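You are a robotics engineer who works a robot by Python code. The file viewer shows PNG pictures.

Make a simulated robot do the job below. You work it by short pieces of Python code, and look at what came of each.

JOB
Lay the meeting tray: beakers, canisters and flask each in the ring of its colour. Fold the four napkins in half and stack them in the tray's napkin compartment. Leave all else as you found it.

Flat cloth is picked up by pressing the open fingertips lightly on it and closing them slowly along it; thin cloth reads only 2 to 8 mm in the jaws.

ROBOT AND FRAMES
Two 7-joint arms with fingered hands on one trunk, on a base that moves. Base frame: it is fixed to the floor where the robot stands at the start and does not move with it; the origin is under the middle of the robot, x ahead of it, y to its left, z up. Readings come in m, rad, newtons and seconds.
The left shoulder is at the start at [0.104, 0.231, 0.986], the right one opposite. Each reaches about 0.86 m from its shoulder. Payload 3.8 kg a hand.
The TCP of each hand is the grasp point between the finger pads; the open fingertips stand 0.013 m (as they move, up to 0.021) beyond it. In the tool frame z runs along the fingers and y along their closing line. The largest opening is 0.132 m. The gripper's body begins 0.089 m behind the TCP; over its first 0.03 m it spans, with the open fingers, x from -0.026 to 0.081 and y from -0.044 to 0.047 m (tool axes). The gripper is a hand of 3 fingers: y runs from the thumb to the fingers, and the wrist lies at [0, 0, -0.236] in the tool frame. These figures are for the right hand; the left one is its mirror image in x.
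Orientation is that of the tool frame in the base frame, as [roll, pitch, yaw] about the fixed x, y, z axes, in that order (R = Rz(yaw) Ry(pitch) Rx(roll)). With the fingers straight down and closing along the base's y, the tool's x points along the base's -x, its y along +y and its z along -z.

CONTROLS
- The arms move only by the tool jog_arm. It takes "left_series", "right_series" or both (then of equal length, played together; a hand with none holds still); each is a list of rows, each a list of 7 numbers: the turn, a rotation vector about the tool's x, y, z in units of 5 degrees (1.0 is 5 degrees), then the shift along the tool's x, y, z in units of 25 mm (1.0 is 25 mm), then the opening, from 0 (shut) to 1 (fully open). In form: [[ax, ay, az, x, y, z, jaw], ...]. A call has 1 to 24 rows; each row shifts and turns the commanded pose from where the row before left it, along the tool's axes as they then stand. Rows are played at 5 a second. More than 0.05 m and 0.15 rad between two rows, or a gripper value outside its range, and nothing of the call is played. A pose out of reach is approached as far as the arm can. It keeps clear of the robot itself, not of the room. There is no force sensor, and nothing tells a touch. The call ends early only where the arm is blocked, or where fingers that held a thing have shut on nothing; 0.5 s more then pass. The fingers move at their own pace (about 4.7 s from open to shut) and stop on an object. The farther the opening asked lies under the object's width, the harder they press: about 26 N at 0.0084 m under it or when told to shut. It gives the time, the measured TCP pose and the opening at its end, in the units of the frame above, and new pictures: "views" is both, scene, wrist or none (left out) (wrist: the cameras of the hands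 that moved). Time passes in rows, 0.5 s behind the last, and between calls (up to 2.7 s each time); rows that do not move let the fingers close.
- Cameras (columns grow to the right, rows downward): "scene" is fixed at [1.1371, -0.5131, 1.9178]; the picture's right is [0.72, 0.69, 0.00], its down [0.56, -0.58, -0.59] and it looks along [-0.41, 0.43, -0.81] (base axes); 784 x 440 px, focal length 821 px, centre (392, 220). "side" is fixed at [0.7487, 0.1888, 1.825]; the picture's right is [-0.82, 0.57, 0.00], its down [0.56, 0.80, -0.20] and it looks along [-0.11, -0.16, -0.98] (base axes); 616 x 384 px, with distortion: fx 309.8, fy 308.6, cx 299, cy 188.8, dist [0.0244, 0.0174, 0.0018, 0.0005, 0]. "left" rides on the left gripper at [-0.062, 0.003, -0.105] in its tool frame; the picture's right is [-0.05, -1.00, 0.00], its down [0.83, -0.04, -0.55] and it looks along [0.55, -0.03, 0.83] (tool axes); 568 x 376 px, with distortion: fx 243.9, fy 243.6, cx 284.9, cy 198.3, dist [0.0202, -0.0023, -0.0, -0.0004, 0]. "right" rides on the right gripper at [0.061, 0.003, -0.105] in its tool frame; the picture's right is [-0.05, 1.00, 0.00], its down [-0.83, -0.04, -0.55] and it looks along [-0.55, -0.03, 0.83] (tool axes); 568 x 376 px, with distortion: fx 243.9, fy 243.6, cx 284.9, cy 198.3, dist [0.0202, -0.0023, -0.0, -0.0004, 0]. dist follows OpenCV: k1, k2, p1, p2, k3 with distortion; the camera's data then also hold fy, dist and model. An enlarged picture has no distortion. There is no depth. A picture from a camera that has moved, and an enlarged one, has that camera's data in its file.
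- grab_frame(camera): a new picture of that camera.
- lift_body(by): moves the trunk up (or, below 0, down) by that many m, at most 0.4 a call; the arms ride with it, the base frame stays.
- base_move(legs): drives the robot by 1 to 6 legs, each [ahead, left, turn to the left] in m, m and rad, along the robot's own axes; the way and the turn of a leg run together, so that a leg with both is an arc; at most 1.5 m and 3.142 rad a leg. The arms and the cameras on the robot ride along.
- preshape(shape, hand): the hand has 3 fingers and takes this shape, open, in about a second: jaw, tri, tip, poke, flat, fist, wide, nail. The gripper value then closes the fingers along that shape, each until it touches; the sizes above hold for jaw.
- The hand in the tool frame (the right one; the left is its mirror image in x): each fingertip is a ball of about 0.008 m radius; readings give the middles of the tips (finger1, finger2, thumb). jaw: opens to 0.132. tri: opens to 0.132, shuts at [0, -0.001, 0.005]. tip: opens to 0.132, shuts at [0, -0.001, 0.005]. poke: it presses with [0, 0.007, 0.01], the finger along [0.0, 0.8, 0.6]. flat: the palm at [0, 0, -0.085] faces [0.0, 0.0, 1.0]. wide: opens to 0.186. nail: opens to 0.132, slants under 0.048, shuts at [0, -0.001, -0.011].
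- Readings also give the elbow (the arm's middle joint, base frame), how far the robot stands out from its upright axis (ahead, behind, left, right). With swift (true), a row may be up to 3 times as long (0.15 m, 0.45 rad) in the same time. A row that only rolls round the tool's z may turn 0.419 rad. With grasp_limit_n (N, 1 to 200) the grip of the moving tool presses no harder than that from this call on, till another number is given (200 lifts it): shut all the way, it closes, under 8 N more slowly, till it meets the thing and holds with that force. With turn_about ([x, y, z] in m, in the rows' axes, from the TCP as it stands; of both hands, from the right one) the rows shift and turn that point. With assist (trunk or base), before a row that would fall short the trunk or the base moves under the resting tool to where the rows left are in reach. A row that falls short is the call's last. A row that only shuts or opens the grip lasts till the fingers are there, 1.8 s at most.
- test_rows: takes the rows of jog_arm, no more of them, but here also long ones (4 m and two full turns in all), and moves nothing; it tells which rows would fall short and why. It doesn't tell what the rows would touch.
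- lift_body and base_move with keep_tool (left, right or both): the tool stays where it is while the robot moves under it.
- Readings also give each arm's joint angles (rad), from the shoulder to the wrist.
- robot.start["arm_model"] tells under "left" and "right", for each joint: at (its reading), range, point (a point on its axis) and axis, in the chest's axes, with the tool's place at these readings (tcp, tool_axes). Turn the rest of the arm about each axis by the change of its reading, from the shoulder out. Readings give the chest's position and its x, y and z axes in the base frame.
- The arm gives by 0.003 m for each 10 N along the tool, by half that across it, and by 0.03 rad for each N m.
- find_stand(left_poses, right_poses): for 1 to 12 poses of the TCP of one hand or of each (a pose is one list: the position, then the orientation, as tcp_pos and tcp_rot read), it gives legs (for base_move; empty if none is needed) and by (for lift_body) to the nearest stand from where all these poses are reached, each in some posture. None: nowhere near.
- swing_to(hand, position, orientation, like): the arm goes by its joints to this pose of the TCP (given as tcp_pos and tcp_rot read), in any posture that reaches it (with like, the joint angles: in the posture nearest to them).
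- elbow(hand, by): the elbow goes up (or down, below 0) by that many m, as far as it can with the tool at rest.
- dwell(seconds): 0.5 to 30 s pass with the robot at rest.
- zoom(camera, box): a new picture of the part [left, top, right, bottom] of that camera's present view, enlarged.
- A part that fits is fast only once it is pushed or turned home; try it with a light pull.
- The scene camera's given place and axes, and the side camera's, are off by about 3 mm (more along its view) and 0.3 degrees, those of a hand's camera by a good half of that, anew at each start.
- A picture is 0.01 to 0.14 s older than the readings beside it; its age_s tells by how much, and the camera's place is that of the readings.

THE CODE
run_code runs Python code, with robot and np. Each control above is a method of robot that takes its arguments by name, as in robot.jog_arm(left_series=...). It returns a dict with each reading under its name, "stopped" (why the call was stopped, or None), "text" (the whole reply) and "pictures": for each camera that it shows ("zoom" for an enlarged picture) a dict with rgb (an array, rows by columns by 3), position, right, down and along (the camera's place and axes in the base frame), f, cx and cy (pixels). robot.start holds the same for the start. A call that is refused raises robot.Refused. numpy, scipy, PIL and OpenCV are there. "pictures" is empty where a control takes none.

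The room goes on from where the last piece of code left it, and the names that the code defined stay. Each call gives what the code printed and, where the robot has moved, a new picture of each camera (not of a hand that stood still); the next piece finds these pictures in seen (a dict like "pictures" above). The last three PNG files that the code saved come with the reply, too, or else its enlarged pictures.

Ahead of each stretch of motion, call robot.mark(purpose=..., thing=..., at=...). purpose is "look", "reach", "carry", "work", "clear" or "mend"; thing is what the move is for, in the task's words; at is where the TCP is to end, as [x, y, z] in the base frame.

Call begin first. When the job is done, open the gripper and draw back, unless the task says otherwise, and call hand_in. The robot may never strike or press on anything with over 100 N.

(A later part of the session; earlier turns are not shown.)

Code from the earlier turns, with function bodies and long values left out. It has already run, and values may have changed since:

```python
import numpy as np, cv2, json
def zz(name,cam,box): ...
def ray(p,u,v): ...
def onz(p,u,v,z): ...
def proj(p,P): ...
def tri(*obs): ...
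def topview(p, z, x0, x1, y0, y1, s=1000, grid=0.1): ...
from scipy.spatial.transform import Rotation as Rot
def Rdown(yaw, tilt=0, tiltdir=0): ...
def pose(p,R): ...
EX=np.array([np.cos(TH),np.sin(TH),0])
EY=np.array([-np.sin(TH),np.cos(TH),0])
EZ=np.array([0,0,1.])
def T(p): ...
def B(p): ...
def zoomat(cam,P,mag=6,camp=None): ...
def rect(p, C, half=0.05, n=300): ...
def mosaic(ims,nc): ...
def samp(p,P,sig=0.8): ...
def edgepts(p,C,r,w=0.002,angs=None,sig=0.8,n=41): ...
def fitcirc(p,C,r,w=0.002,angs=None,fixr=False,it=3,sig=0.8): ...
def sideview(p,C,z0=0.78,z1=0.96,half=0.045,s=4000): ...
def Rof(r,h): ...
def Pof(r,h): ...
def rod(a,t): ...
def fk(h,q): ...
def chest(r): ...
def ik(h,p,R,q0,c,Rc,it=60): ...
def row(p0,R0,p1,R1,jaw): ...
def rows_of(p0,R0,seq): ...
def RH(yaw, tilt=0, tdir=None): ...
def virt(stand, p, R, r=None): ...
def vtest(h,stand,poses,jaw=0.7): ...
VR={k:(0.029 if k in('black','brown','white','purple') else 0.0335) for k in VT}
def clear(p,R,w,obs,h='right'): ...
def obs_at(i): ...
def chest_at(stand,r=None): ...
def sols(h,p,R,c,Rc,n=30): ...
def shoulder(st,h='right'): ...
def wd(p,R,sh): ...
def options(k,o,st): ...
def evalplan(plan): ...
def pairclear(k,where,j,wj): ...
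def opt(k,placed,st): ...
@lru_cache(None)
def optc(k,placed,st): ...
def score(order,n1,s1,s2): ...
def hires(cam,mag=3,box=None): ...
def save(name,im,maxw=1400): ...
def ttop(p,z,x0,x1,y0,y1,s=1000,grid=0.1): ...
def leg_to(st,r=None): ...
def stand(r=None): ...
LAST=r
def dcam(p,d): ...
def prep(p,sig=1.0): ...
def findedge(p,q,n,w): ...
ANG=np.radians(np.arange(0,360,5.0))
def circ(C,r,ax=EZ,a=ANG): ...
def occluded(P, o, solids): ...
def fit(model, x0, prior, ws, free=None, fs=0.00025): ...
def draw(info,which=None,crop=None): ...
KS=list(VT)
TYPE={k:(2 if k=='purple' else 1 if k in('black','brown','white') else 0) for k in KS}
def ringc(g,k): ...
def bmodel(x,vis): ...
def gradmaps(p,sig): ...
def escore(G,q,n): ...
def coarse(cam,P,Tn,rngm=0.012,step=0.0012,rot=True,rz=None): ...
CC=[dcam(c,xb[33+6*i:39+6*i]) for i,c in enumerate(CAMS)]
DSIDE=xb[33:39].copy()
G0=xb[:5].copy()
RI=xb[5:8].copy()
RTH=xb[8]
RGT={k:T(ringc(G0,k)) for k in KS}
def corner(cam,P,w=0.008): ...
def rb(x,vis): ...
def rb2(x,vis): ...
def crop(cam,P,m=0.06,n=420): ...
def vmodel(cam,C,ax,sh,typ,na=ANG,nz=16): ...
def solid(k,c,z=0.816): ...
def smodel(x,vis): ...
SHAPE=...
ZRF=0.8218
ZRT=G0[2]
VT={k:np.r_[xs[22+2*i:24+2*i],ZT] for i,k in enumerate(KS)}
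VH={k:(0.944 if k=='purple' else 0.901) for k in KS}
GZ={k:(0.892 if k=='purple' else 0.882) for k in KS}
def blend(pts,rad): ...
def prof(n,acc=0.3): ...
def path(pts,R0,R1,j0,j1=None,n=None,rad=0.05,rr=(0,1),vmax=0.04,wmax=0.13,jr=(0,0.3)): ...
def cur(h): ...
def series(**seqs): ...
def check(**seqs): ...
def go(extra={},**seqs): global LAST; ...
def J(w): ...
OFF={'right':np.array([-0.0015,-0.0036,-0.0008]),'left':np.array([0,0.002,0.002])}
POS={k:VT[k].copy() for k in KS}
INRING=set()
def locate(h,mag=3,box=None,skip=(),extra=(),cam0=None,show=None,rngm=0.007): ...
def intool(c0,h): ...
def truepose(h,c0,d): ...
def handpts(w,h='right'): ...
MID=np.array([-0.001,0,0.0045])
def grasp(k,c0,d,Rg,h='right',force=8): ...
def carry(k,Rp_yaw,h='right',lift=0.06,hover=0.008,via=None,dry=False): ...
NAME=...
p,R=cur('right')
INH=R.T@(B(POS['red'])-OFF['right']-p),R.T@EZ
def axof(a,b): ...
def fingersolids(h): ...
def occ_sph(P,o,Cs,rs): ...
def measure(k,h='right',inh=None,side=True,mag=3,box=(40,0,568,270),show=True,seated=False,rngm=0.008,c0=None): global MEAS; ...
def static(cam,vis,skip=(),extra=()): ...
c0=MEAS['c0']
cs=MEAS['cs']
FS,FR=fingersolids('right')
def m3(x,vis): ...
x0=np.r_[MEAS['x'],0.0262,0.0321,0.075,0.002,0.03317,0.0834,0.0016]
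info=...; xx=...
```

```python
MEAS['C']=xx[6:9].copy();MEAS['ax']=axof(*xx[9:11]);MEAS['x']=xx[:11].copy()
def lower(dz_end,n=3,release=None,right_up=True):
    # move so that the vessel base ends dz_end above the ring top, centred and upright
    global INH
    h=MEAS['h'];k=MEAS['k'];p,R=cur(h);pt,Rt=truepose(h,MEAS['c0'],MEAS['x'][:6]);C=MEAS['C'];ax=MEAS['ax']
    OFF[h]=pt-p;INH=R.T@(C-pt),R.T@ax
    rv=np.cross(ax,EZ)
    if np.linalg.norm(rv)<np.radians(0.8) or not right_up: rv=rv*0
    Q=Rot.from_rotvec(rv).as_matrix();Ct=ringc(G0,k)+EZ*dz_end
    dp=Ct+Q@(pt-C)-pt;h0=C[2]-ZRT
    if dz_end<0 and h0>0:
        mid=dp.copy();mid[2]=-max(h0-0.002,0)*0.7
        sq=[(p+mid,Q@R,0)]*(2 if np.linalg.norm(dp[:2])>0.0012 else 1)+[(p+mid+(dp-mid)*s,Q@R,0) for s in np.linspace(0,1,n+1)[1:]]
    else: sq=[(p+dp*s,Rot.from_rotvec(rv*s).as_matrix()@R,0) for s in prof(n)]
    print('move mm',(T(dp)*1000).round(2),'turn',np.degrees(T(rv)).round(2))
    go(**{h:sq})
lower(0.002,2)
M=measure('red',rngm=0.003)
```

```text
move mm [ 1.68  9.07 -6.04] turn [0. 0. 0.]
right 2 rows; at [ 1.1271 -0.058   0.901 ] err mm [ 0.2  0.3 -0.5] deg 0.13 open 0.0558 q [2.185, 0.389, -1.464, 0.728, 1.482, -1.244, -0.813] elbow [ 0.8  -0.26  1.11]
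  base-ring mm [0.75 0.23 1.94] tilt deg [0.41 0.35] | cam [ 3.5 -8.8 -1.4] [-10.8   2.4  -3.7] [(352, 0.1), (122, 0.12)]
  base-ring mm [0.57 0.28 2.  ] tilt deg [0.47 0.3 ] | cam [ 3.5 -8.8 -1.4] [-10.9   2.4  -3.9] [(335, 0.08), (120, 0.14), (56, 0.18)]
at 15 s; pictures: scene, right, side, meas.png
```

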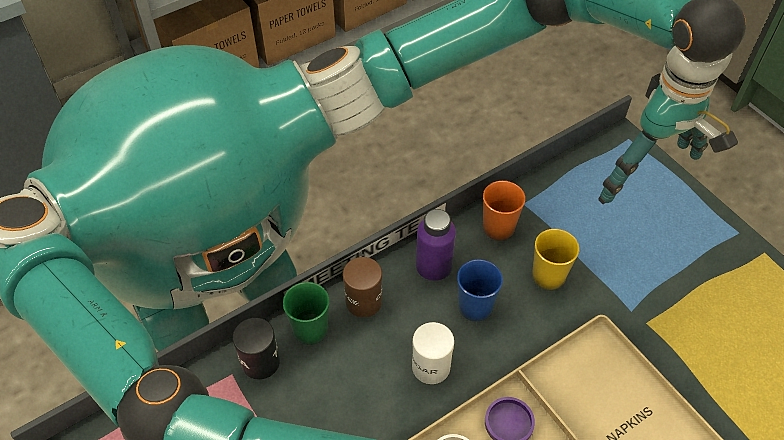

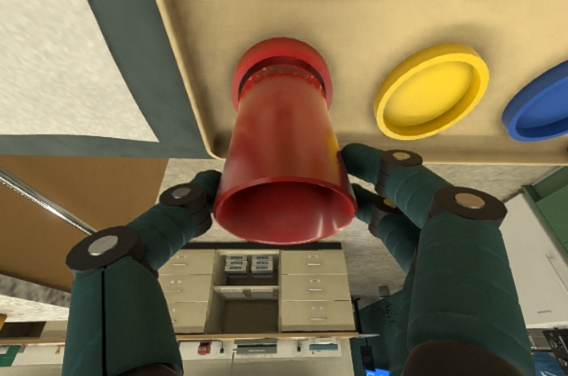

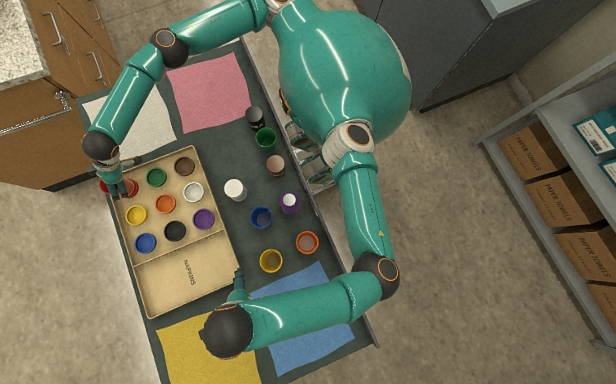

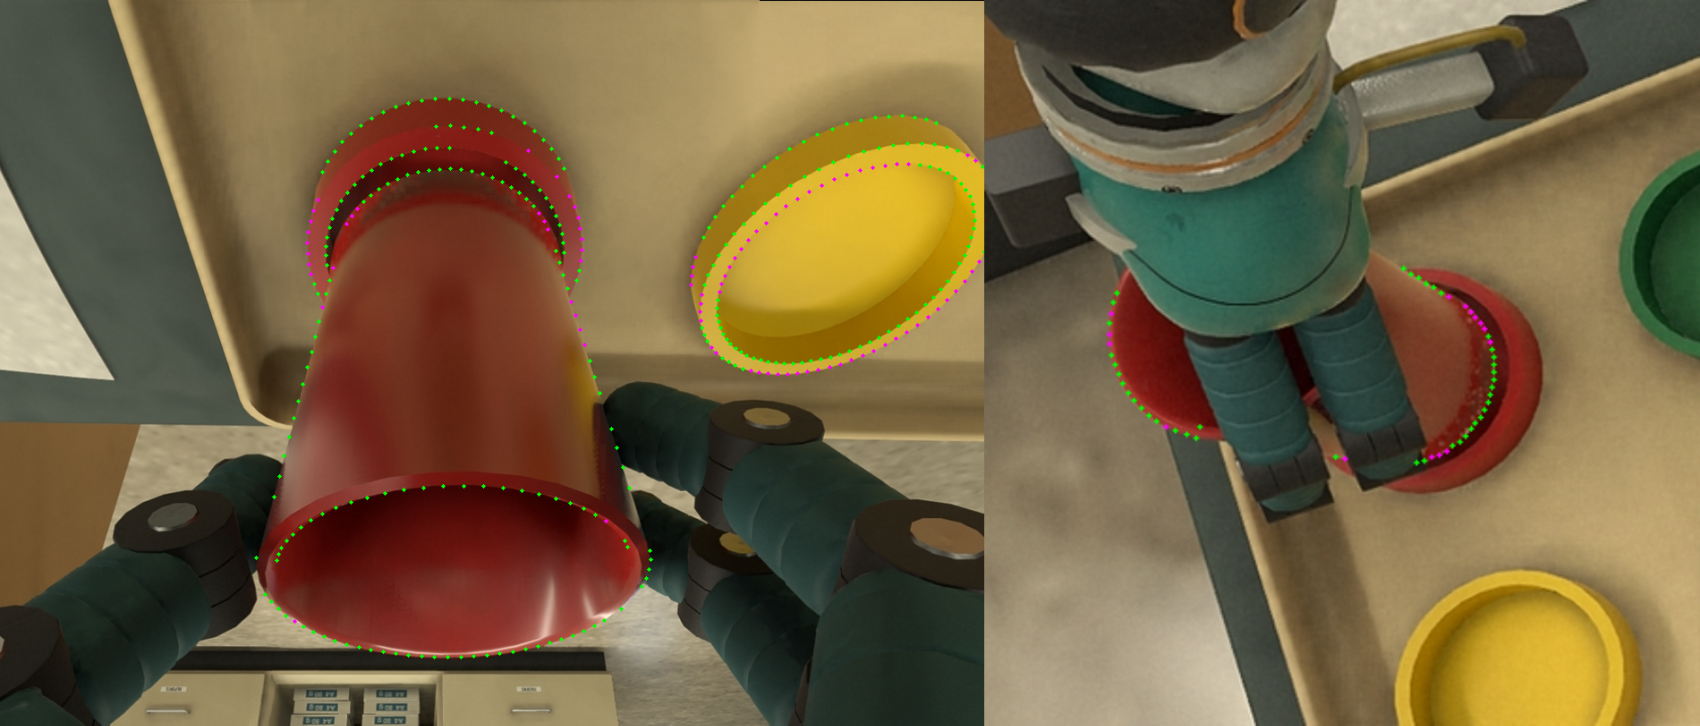

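```python
lower(-0.0112,3)
M=measure('red',rngm=0.003,seated=True)
```

```text
move mm [ -0.57  -0.28 -13.2 ] turn [0. 0. 0.]
right 4 rows; at [ 1.126  -0.0583  0.8882] err mm [-0.5  0.1  0.4] deg 0.06 open 0.0558 q [2.164, 0.393, -1.468, 0.749, 1.468, -1.227, -0.794] elbow [ 0.8  -0.26  1.11]
  base-ring mm [  0.46   0.04 -11.35] tilt deg [0.13 0.32] | cam [ 3.5 -8.8 -1.4] [-11.    2.6  -3.9] [(336, 0.1), (92, 0.09)]
  base-ring mm [  0.16   0.01 -11.21] tilt deg [0.15 0.36] | cam [ 3.3 -8.8 -1.4] [-11.4   1.4  -4.1] [(338, 0.1), (90, 0.08), (26, 0.07)]
at 16 s; pictures: scene, right, side, meas.png
```

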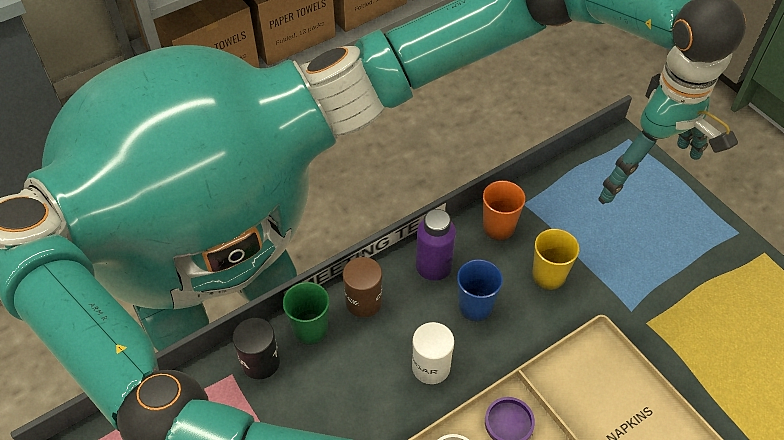

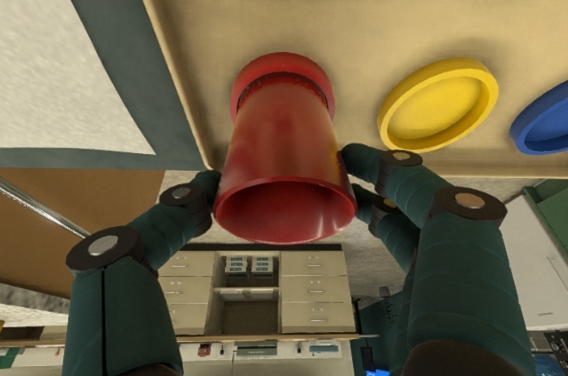

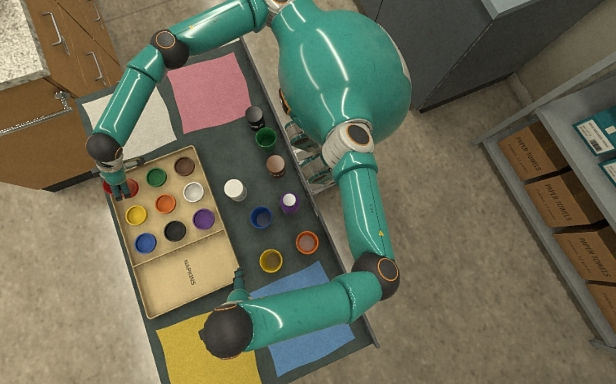

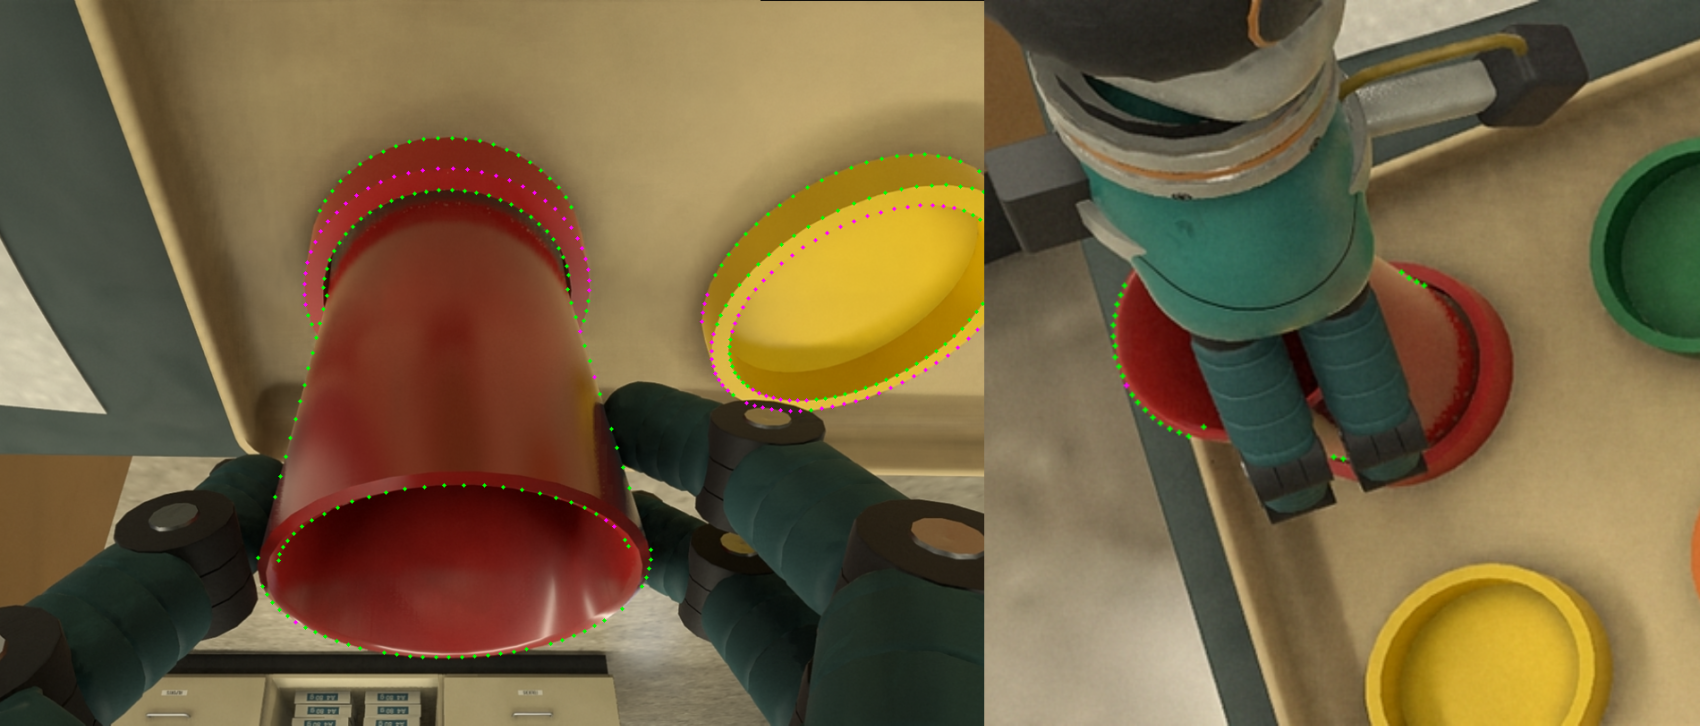

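```python
OBS=[]
def note_obs(h,c0,d,r=None):
    r=r or LAST;OBS.append(dict(h=h,q=np.array(r[h+'_joint angles']),chest=chest(r),p=Pof(r,h),R=Rof(r,h),cp=np.array(c0['position']),d=np.array(d[:6]),st=stand(r)))
note_obs('right',MEAS['c0'],MEAS['x'])
SH0=T(shoulder((0,0,0)))
def release(k,w,h='right',up=0.045):
    p,R=cur(h);robot.mark(purpose='clear',thing=NAME[k],at=(p+EZ*up).tolist())
    go(**{h:[(p,R,J(w))]+path([p,p+EZ*up],R,R,J(w),n=3)})
    POS[k]=np.r_[RGT[k][:2],ZRF];INRING.add(k)
def reach(k,yaw,tilt,h='right',off=None,zc=0.965,dry=False,via=None,pre=0.045):
    global RG
    RG=RH(yaw,tilt);p,R=cur(h)
    if off is not None: OFF[h]=B(off)
    m=RG@MID;m[2]=0;g=B([POS[k][0],POS[k][1],GZ[k]])-m-OFF[h];pr=g+EZ*(pre+(0.03 if k=='purple' else 0))
    a=p.copy();a[2]=max(zc,p[2]+0.005);b=pr.copy();b[2]=max(zc,pr[2]+0.005)
    w=2*VR[k]+0.021
    sq=path([p,a]+([B([v[0],v[1],zc]) for v in via] if via else [])+[b,pr],R,RG,J(LAST[h+'_opening']+0.002),J(w),rad=0.05,rr=(0.05,0.95))
    t=check(**{h:sq+[(g,RG,J(w))]});cl=min((clear(pp+OFF[h],RR_,jj*0.132,POS,h) for pp,RR_,jj in sq),key=lambda x:x[0]);print(len(sq),t,'path clear',cl)
    if dry or 'every row' not in t or cl[0]<0.006: return False
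    robot.mark(purpose='reach',thing=NAME[k],at=g.tolist())
    go(**{h:sq});return True
release('red',0.082)
st=stand()
for k,pl in(('brown',['red']),('green',['red','brown']),('white',['red','brown','green']),('purple',['red','brown','green'])): print(k,opt(k,pl,st))
ok=reach('brown',-35,5,off=[0.003,-0.003,-0.0015])
if ok: c0,cR,dR=locate('right',3,(60,0,540,300),show='t1')
```

```text
right 4 rows; at [ 1.1266 -0.0581  0.934 ] err mm [0.6 0.1 0.8] deg 0.06 open 0.0807 q [2.234, 0.387, -1.463, 0.693, 1.52, -1.285, -0.845] elbow [ 0.8  -0.26  1.13]
brown (np.float64(0.022), 0, -50, -50, 22, 100, np.float64(0.421), np.float64(0.525))
green (np.float64(0.0215), 10, -40, -40, 21, 20, np.float64(0.345), np.float64(0.593))
white (np.float64(0.022), 0, -60, -60, 70, 44, np.float64(0.518), np.float64(0.576))
purple (np.float64(0.021249999999999998), 15, 0, 0, 39, 61, np.float64(0.524), np.float64(0.596))
17 every row is in reach path clear (np.float64(0.01900719497247124), 'brown')
right 17 rows; at [0.6546 0.0687 0.9275] err mm [-0.1 -0.3 -1. ] deg 0.28 open 0.0787 q [2.522, 0.239, -1.36, 1.792, 1.92, -1.466, 1.105] elbow [ 0.75 -0.19  1.21]
cam right shift(table) mm [ 4.51  0.1  -0.16] rot mrad [-0.7 -5.   0.7] n 335 med 0.086 in 0.93
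at 22 s; pictures: scene, right, side, t1.png
```

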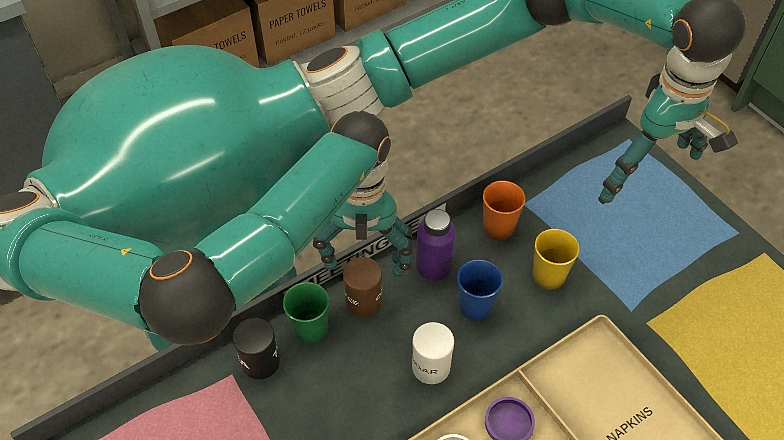

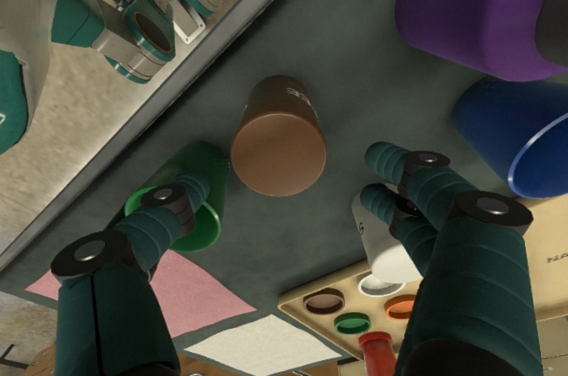

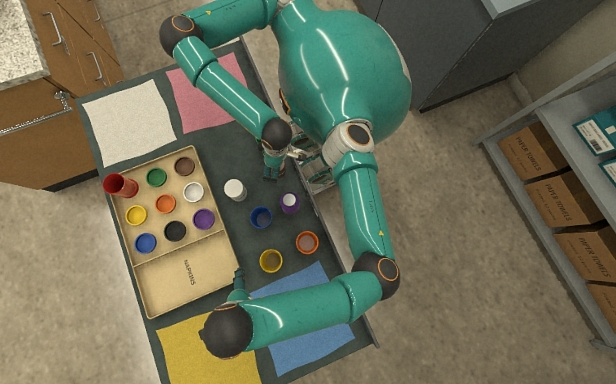

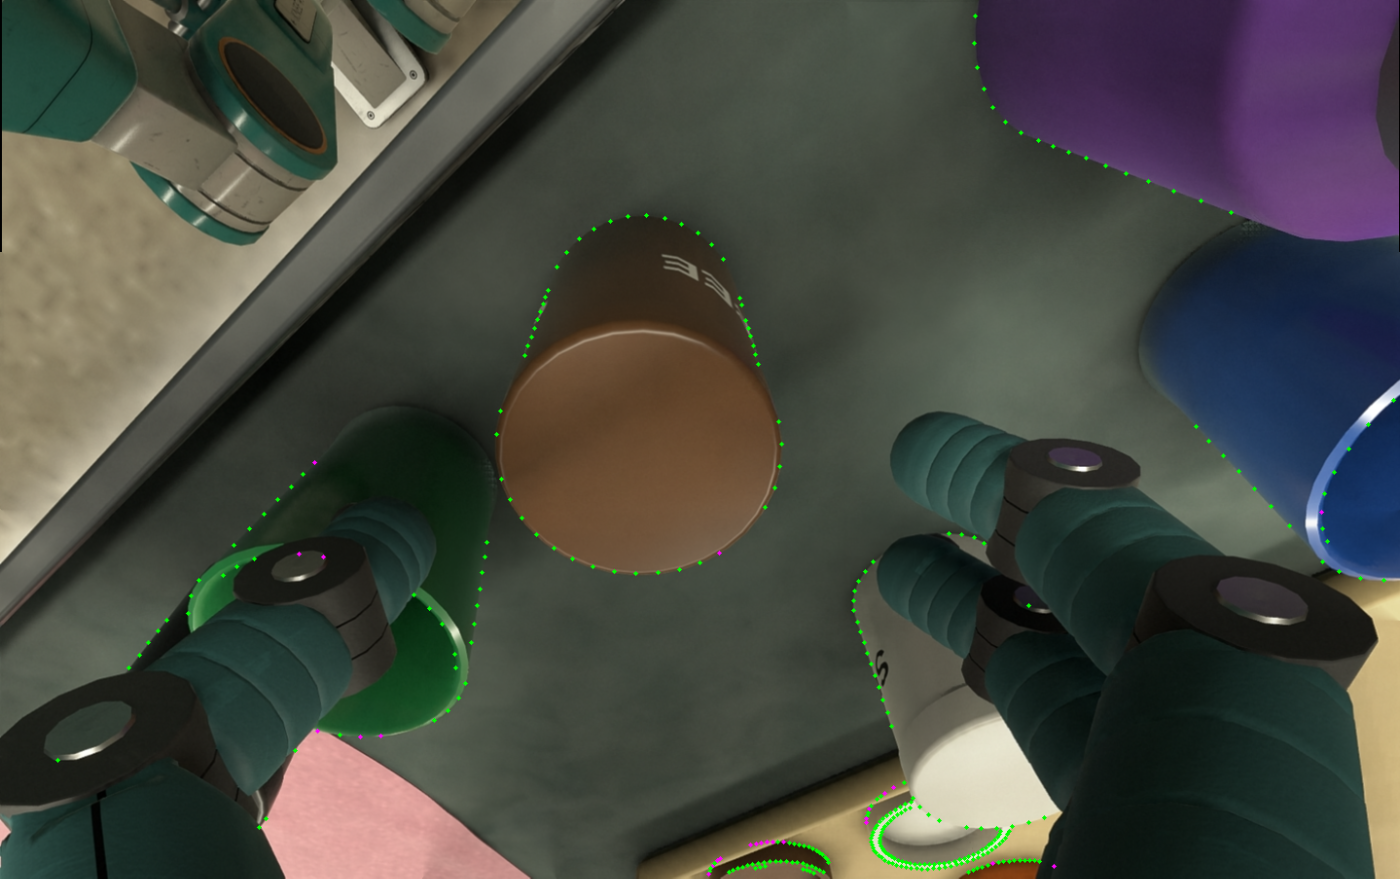

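```python
note_obs('right',c0,dR)
for k in('brown','black','white'):GZ[k]=0.879
def grasp(k,c0,d,h='right',force=8):
    global INH
    Rg=RG;pt,Rt=truepose(h,c0,d);p,R=cur(h)
    tgt=B([POS[k][0],POS[k][1],GZ[k]]);m=Rg@MID;m[2]=0;tgt=tgt-m
    dp=tgt-pt;R1=Rg@Rt.T@R
    cl=clear(tgt,Rg,LAST[h+'_opening'],{j:POS[j] for j in KS if j!=k})
    print('step',(T(dp)*1000).round(1),'clear',cl)
    assert cl[0]>0.003 and np.linalg.norm(dp[:2])<0.015
    j=J(LAST[h+'_opening']+0.002)
    sq=path([p,p+np.array([dp[0],dp[1],dp[2]*0.3]),p+dp],R,R1,j,n=4,rad=0.01,rr=(0,0.5))
    sq+=[(p+dp,R1,j),(p+dp,R1,0)]
    go(dict(grasp_limit_n=force),**{h:sq})
    OFF[h]=pt-p
    p,R=cur(h);INH=R.T@(B(POS[k])-OFF[h]-p),R.T@EZ
    print(LAST[h+'_fingertips'])
    return 0.045<LAST[h+'_opening']<0.066
def carry(k,dyaw,h='right',lift=0.06,hover=0.007,via=None,dry=False,off=None):
    p,R=cur(h);Rz=Rot.from_euler('z',dyaw,degrees=True).as_matrix()
    rel=p+OFF[h]-B(POS[k]);o2=OFF[h] if off is None else B(off)
    tgt=ringc(G0,k)+EZ*hover+Rz@rel-o2
    zc=p[2]+lift;a=p.copy();a[2]=zc;b=tgt.copy();b[2]=zc
    pts=[p,a]+([B([v[0],v[1],zc]) for v in via] if via else [])+[b,tgt]
    sq=path(pts,R,Rz@R,0,rad=0.04,rr=(0.15,0.9) if abs(dyaw)>1 else (0,1))
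    o={j:POS[j] for j in KS if j!=k};cl=(9,None);cv=(9,None)
    dense=path(pts,R,Rz@R,0,n=60,rad=0.04,rr=(0.15,0.9) if abs(dyaw)>1 else (0,1))
    for pp,RR_,_ in dense:
        cl=min(cl,clear(pp+OFF[h],RR_,0.058,o,h),key=lambda x:x[0]);C=T(pp+OFF[h]+RR_@INH[0])
        for j,c in o.items():
            cv=min(cv,(max(np.hypot(*(C[:2]-c[:2]))-VR[j]-VR[k],C[2]-VH[j]-0.005),j),key=lambda x:x[0])
    t=check(**{h:sq+[(tgt-EZ*0.02,Rz@R,0)]});print(len(sq),t,'hand',cl,'load',cv)
    if dry or 'every row' not in t or cl[0]<0.006 or cv[0]<0.012: return False
    robot.mark(purpose='carry',thing=NAME[k],at=(tgt-EZ*(hover+0.011)).tolist())
    go(**{h:sq});OFF[h]=o2;return True
if grasp('brown',c0,dR,force=12):
    if carry('brown',10,off=[0.004,-0.005,-0.001]): M=measure('brown')
```

```text
step [ -1.9  -2.7 -48.7] clear (np.float64(0.014919503753689976), 'green')
right 6 rows; at [0.6522 0.0656 0.8789] err mm [-0.5 -0.3  0.1] deg 0.23 open 0.0498 q [2.454, 0.206, -1.435, 1.843, 1.822, -1.395, 1.164] elbow [ 0.76 -0.19  1.18]
[[0.0118, 0.0328, 0.0051], [-0.012, 0.0319, 0.005], [-0.0007, -0.0344, 0.004]]
12 every row is in reach hand (np.float64(0.020353063235621204), 'green') load (np.float64(0.022727273222039514), 'white')
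right 12 rows; at [ 0.9335 -0.0629  0.9019] err mm [ 0.6 -0.5 -1.2] deg 0.32 open 0.0497 q [2.224, 0.621, -1.443, 1.421, 1.723, -1.536, 0.141] elbow [ 0.8  -0.33  1.14]
  base-ring mm [-1.31 -2.68  6.92] tilt deg [0.34 0.97] | cam [ 3.1 -5.5 -1.4] [-6.6 -1.3 -1.1] [(471, 0.06), (93, 0.06)]
  base-ring mm [-1.27 -2.77  6.91] tilt deg [0.57 0.96] | cam [ 3.1 -5.5 -1.3] [-6.8 -1.  -1. ] [(472, 0.06), (95, 0.08), (46, 0.21)]
at 28 s; pictures: scene, right, side, meas.png
```

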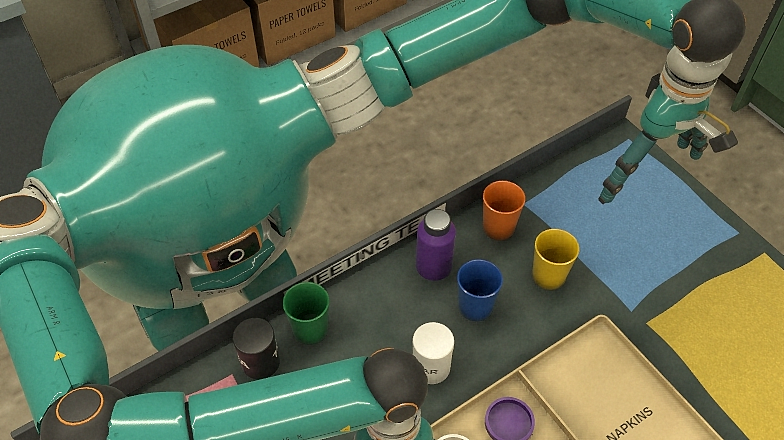

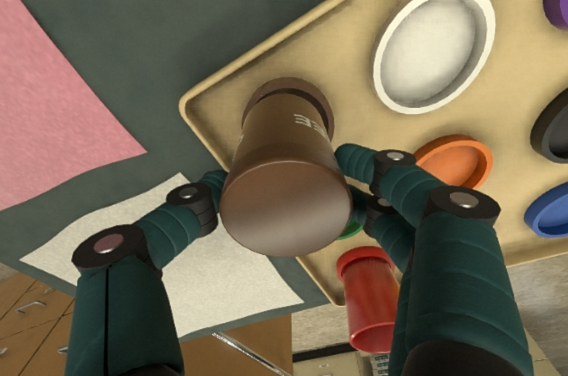

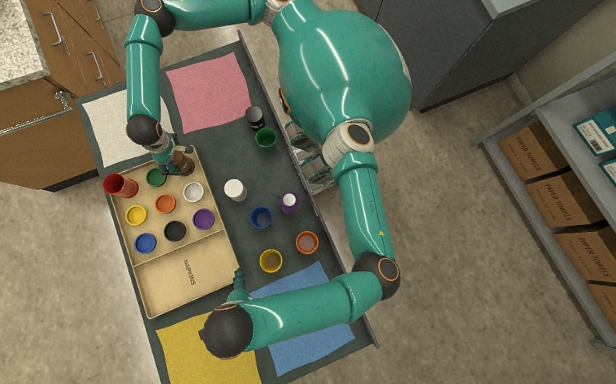

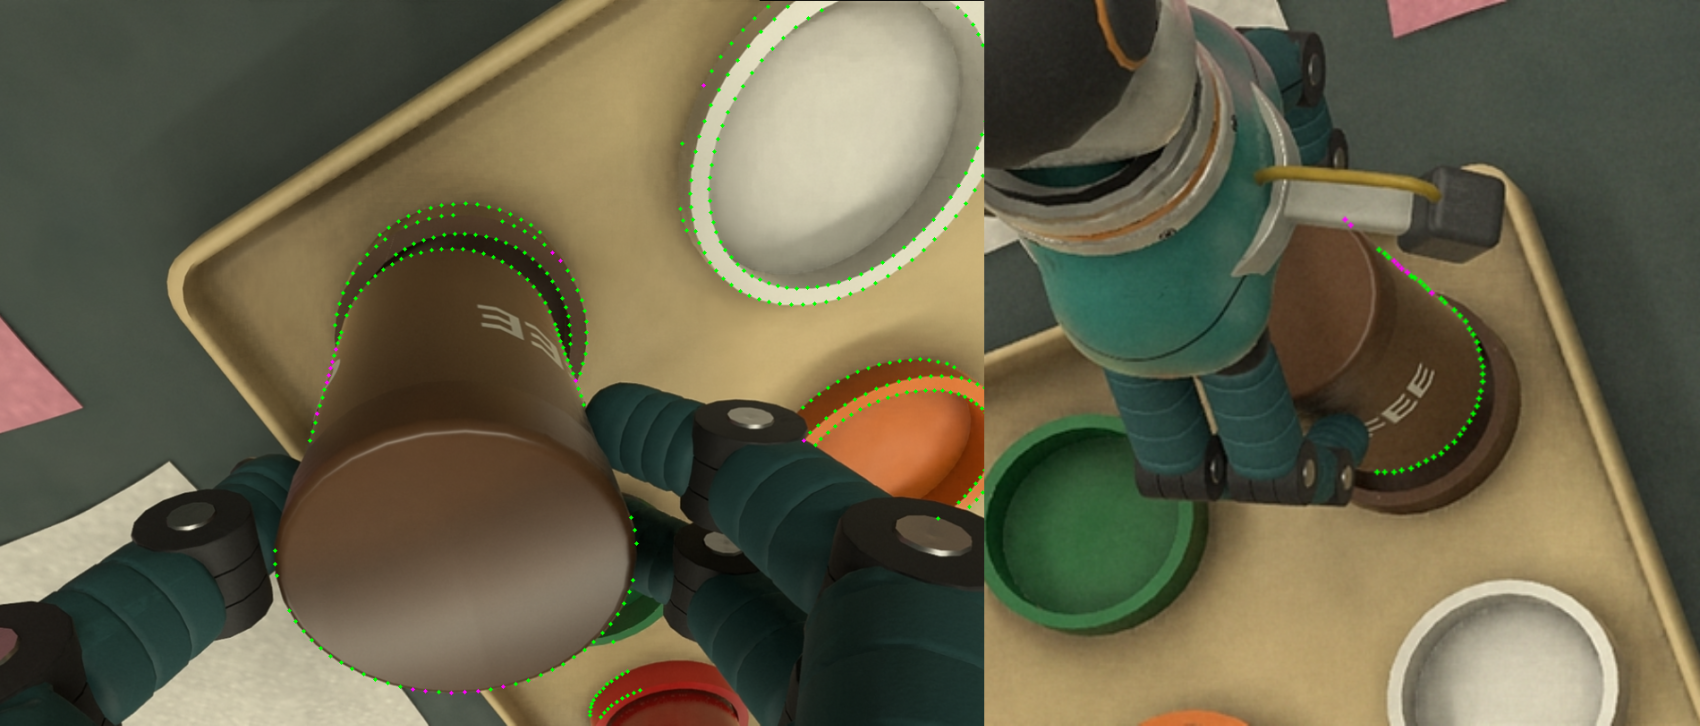

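```python
note_obs('right',MEAS['c0'],MEAS['x'])
lower(0.0015,2)
M=measure('brown',rngm=0.002)
```

```text
move mm [ 0.67  1.73 -5.41] turn [ 0.96 -0.57  0.  ]
right 2 rows; at [ 0.9337 -0.061   0.8971] err mm [-0.5  0.2  0.6] deg 0.08 open 0.0497 q [2.227, 0.628, -1.464, 1.438, 1.724, -1.497, 0.15] elbow [ 0.8  -0.33  1.14]
  base-ring mm [-0.33  0.18  2.14] tilt deg [-0.2  0.1] | cam [ 3.  -5.2 -1.5] [-7.1 -1.8 -1.1] [(464, 0.06), (93, 0.06)]
  base-ring mm [-0.4   0.16  2.1 ] tilt deg [-0.03  0.08] | cam [ 3.  -5.2 -1.5] [-7.1 -1.8 -1.2] [(465, 0.06), (93, 0.07), (48, 0.08)]
at 29 s; pictures: scene, right, side, meas.png
```

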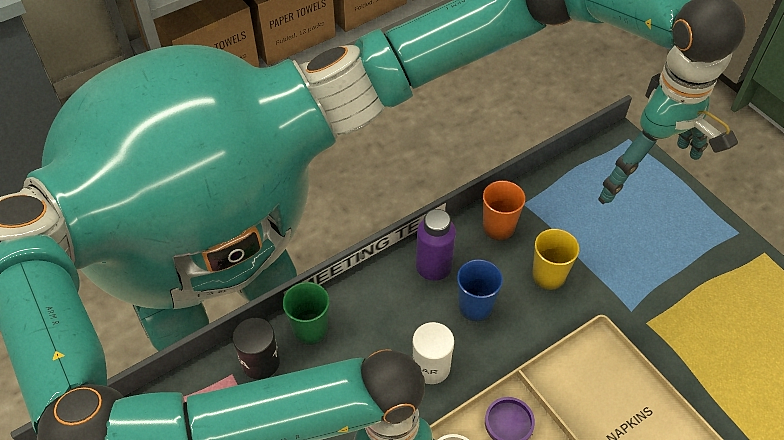

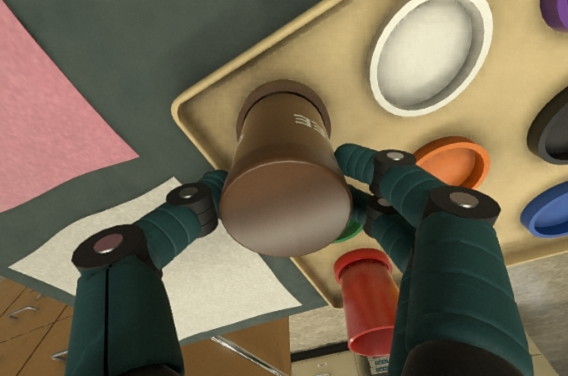

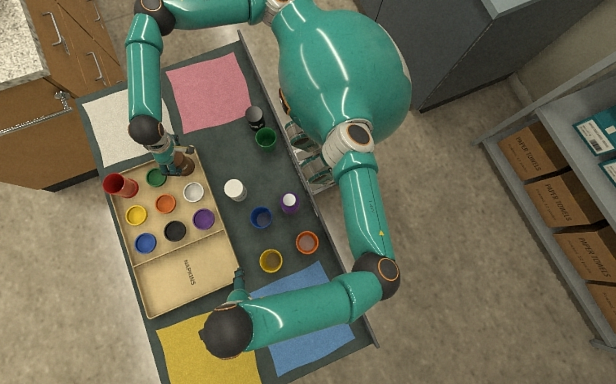

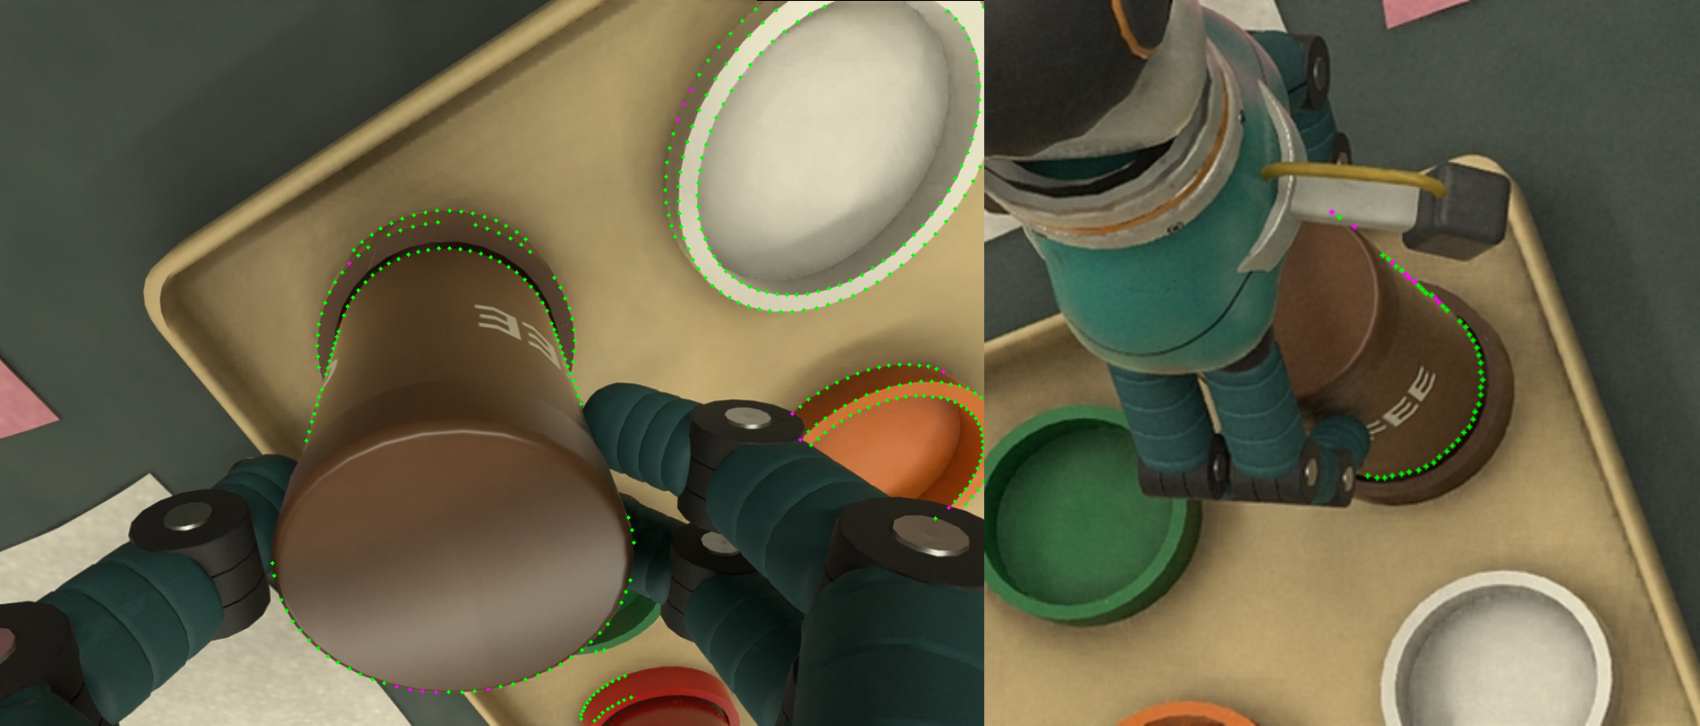

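```python
def seated():
    d=T(MEAS['C']-ringc(G0,MEAS['k']));return d[2]<-0.0092 and np.hypot(d[0],d[1])<0.002 and MEAS['ax'][2]>np.cos(np.radians(2))
lower(-0.0111,3)
M=measure('brown',rngm=0.002,seated=True)
if seated():
    release('brown',0.075)
    if reach('green',-35,8,off=[0.004,-0.001,-0.0005]): c0,cR,dR=locate('right',3,(60,0,540,300),show='t1')
```

```text
move mm [  0.4   -0.16 -13.2 ] turn [0. 0. 0.]
right 4 rows; at [ 0.9342 -0.0608  0.8838] err mm [ 0.1  0.4 -0.1] deg 0.0 open 0.0497 q [2.206, 0.623, -1.471, 1.443, 1.703, -1.48, 0.155] elbow [ 0.8  -0.33  1.14]
  base-ring mm [  0.17   0.39 -11.49] tilt deg [-0.45  0.32] | cam [ 3.  -5.3 -1.7] [-7.4 -2.1 -1.3] [(424, 0.07), (61, 0.08)]
  base-ring mm [ -0.08   0.44 -11.47] tilt deg [-0.2   0.26] | cam [ 3.  -5.3 -1.7] [-7.4 -2.1 -1.4] [(419, 0.06), (63, 0.07), (15, 0.29)]
right 4 rows; at [ 0.9337 -0.0609  0.9292] err mm [-0.5 -0.1  0.4] deg 0.0 open 0.0734 q [2.262, 0.635, -1.422, 1.414, 1.751, -1.559, 0.133] elbow [ 0.8  -0.33  1.16]
11 every row is in reach path clear (np.float64(0.018886524688863364), 'green')
right 11 rows; at [ 0.6486 -0.0275  0.9262] err mm [ 0.1 -1.7 -1.3] deg 0.16 open 0.0865 q [2.519, 0.468, -1.368, 2.159, 1.915, -1.442, 1.234] elbow [ 0.77 -0.26  1.23]
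cam right shift(table) mm [ 3.17  0.17 -1.25] rot mrad [-0.9 -5.6  0.7] n 244 med 0.088 in 0.92
at 35 s; pictures: scene, right, side, meas.png, t1.png
```

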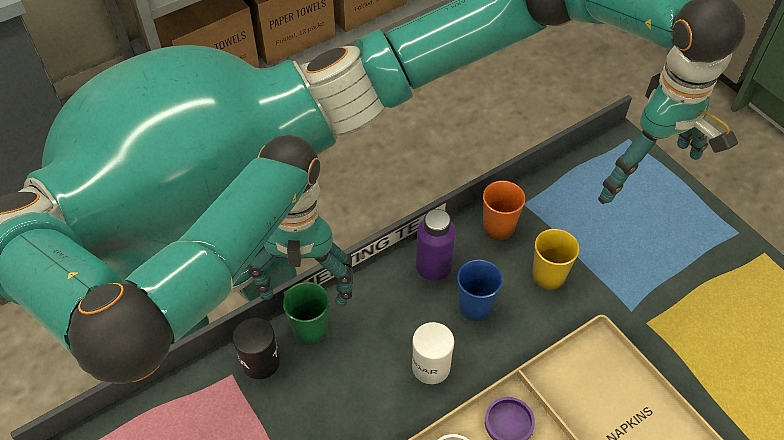

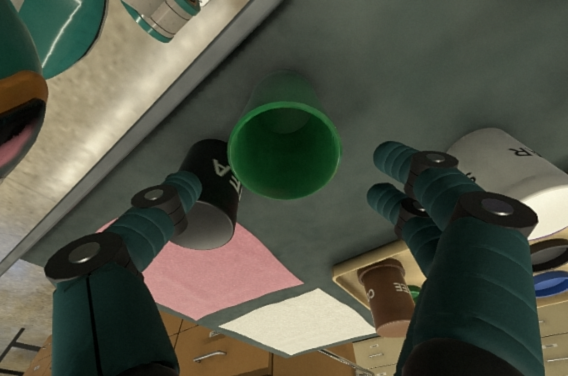

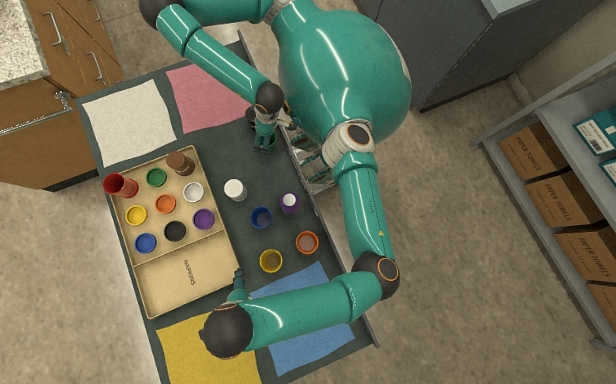

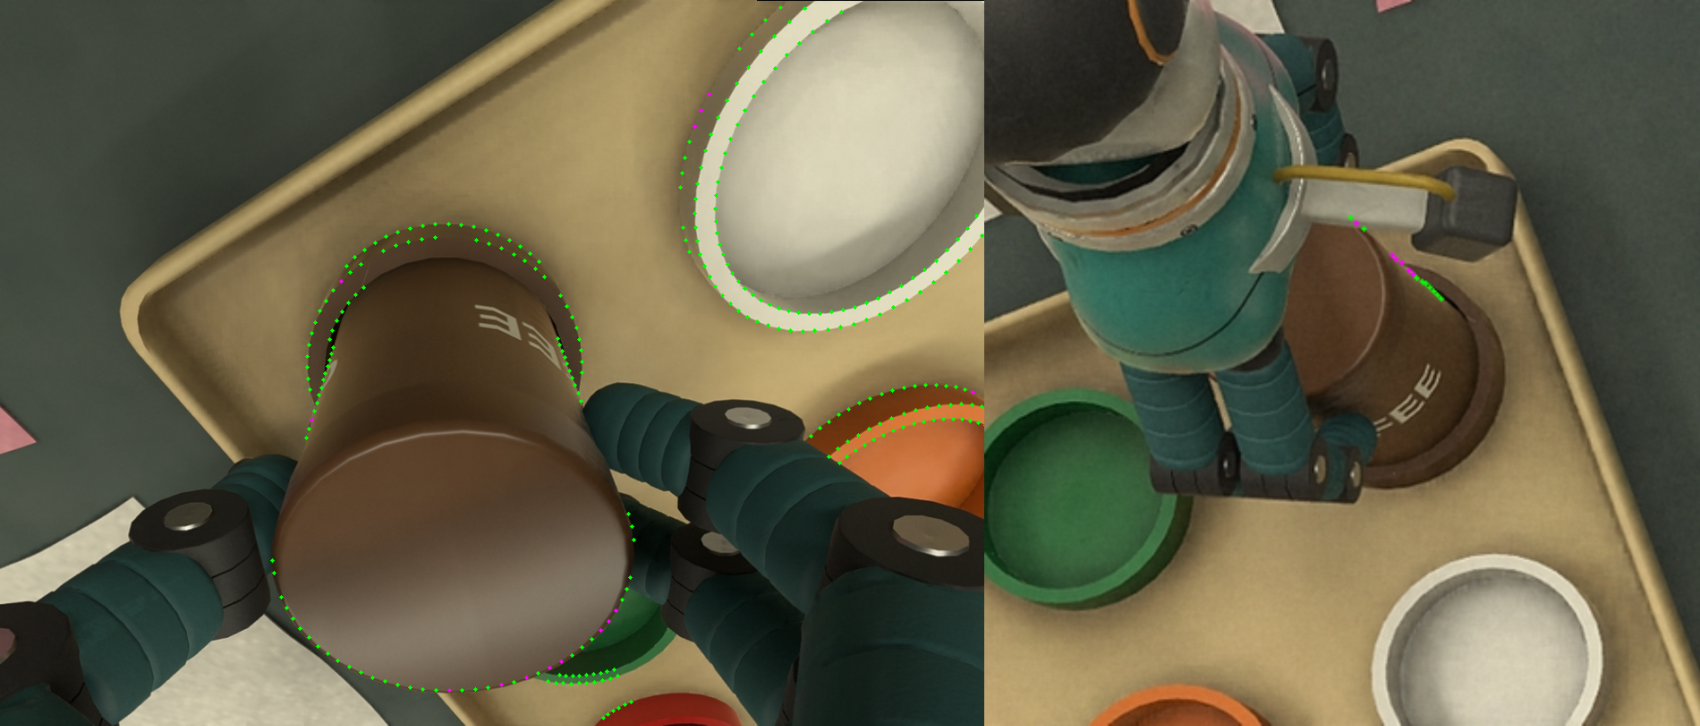

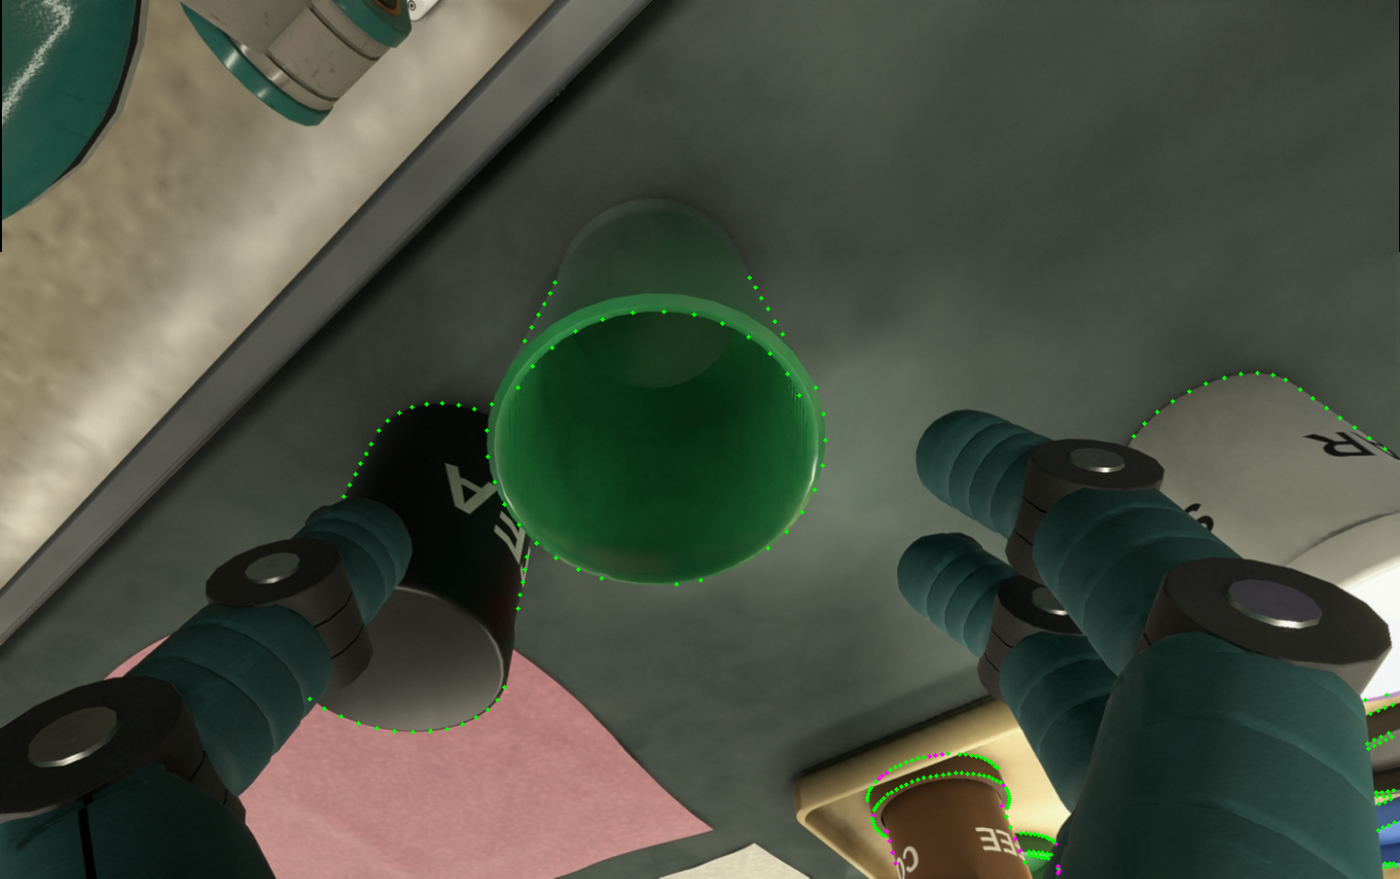

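```python
note_obs('right',c0,dR)
if grasp('green',c0,dR,force=8):
    if carry('green',10,lift=0.115,off=[0.003,-0.0075,-0.0012]): M=measure('green')
```

```text
step [  0.1   0.5 -43.3] clear (np.float64(0.021379897322063572), 'black')
right 6 rows; at [ 0.6494 -0.0261  0.8828] err mm [ 0.7  0.8 -0.1] deg 0.34 open 0.0553 q [2.468, 0.422, -1.461, 2.182, 1.806, -1.372, 1.278] elbow [ 0.77 -0.25  1.21]
[[0.012, 0.0333, 0.0046], [-0.0116, 0.0338, 0.0051], [-0.0001, -0.0385, 0.0041]]
18 every row is in reach hand (np.float64(0.02708861042504422), 'black') load (np.float64(0.020034647693773836), 'brown')
right 18 rows; at [ 1.0307 -0.0599  0.904 ] err mm [-0.4 -1.  -2.2] deg 0.45 open 0.0553 q [2.234, 0.414, -1.477, 0.862, 1.679, -1.55, -0.215] elbow [ 0.8  -0.26  1.13]
  base-ring mm [-2.53 -0.86  5.59] tilt deg [1.22 0.25] | cam [ 2.9 -6.7 -0.8] [-6.8  2.5 -1.7] [(396, 0.05), (111, 0.08)]
  base-ring mm [-2.56 -0.88  5.6 ] tilt deg [1.15 0.36] | cam [ 2.7 -6.5 -0.9] [-7.7  1.4 -1.9] [(397, 0.06), (112, 0.09), (64, 0.17)]
at 42 s; pictures: scene, right, side, meas.png
```

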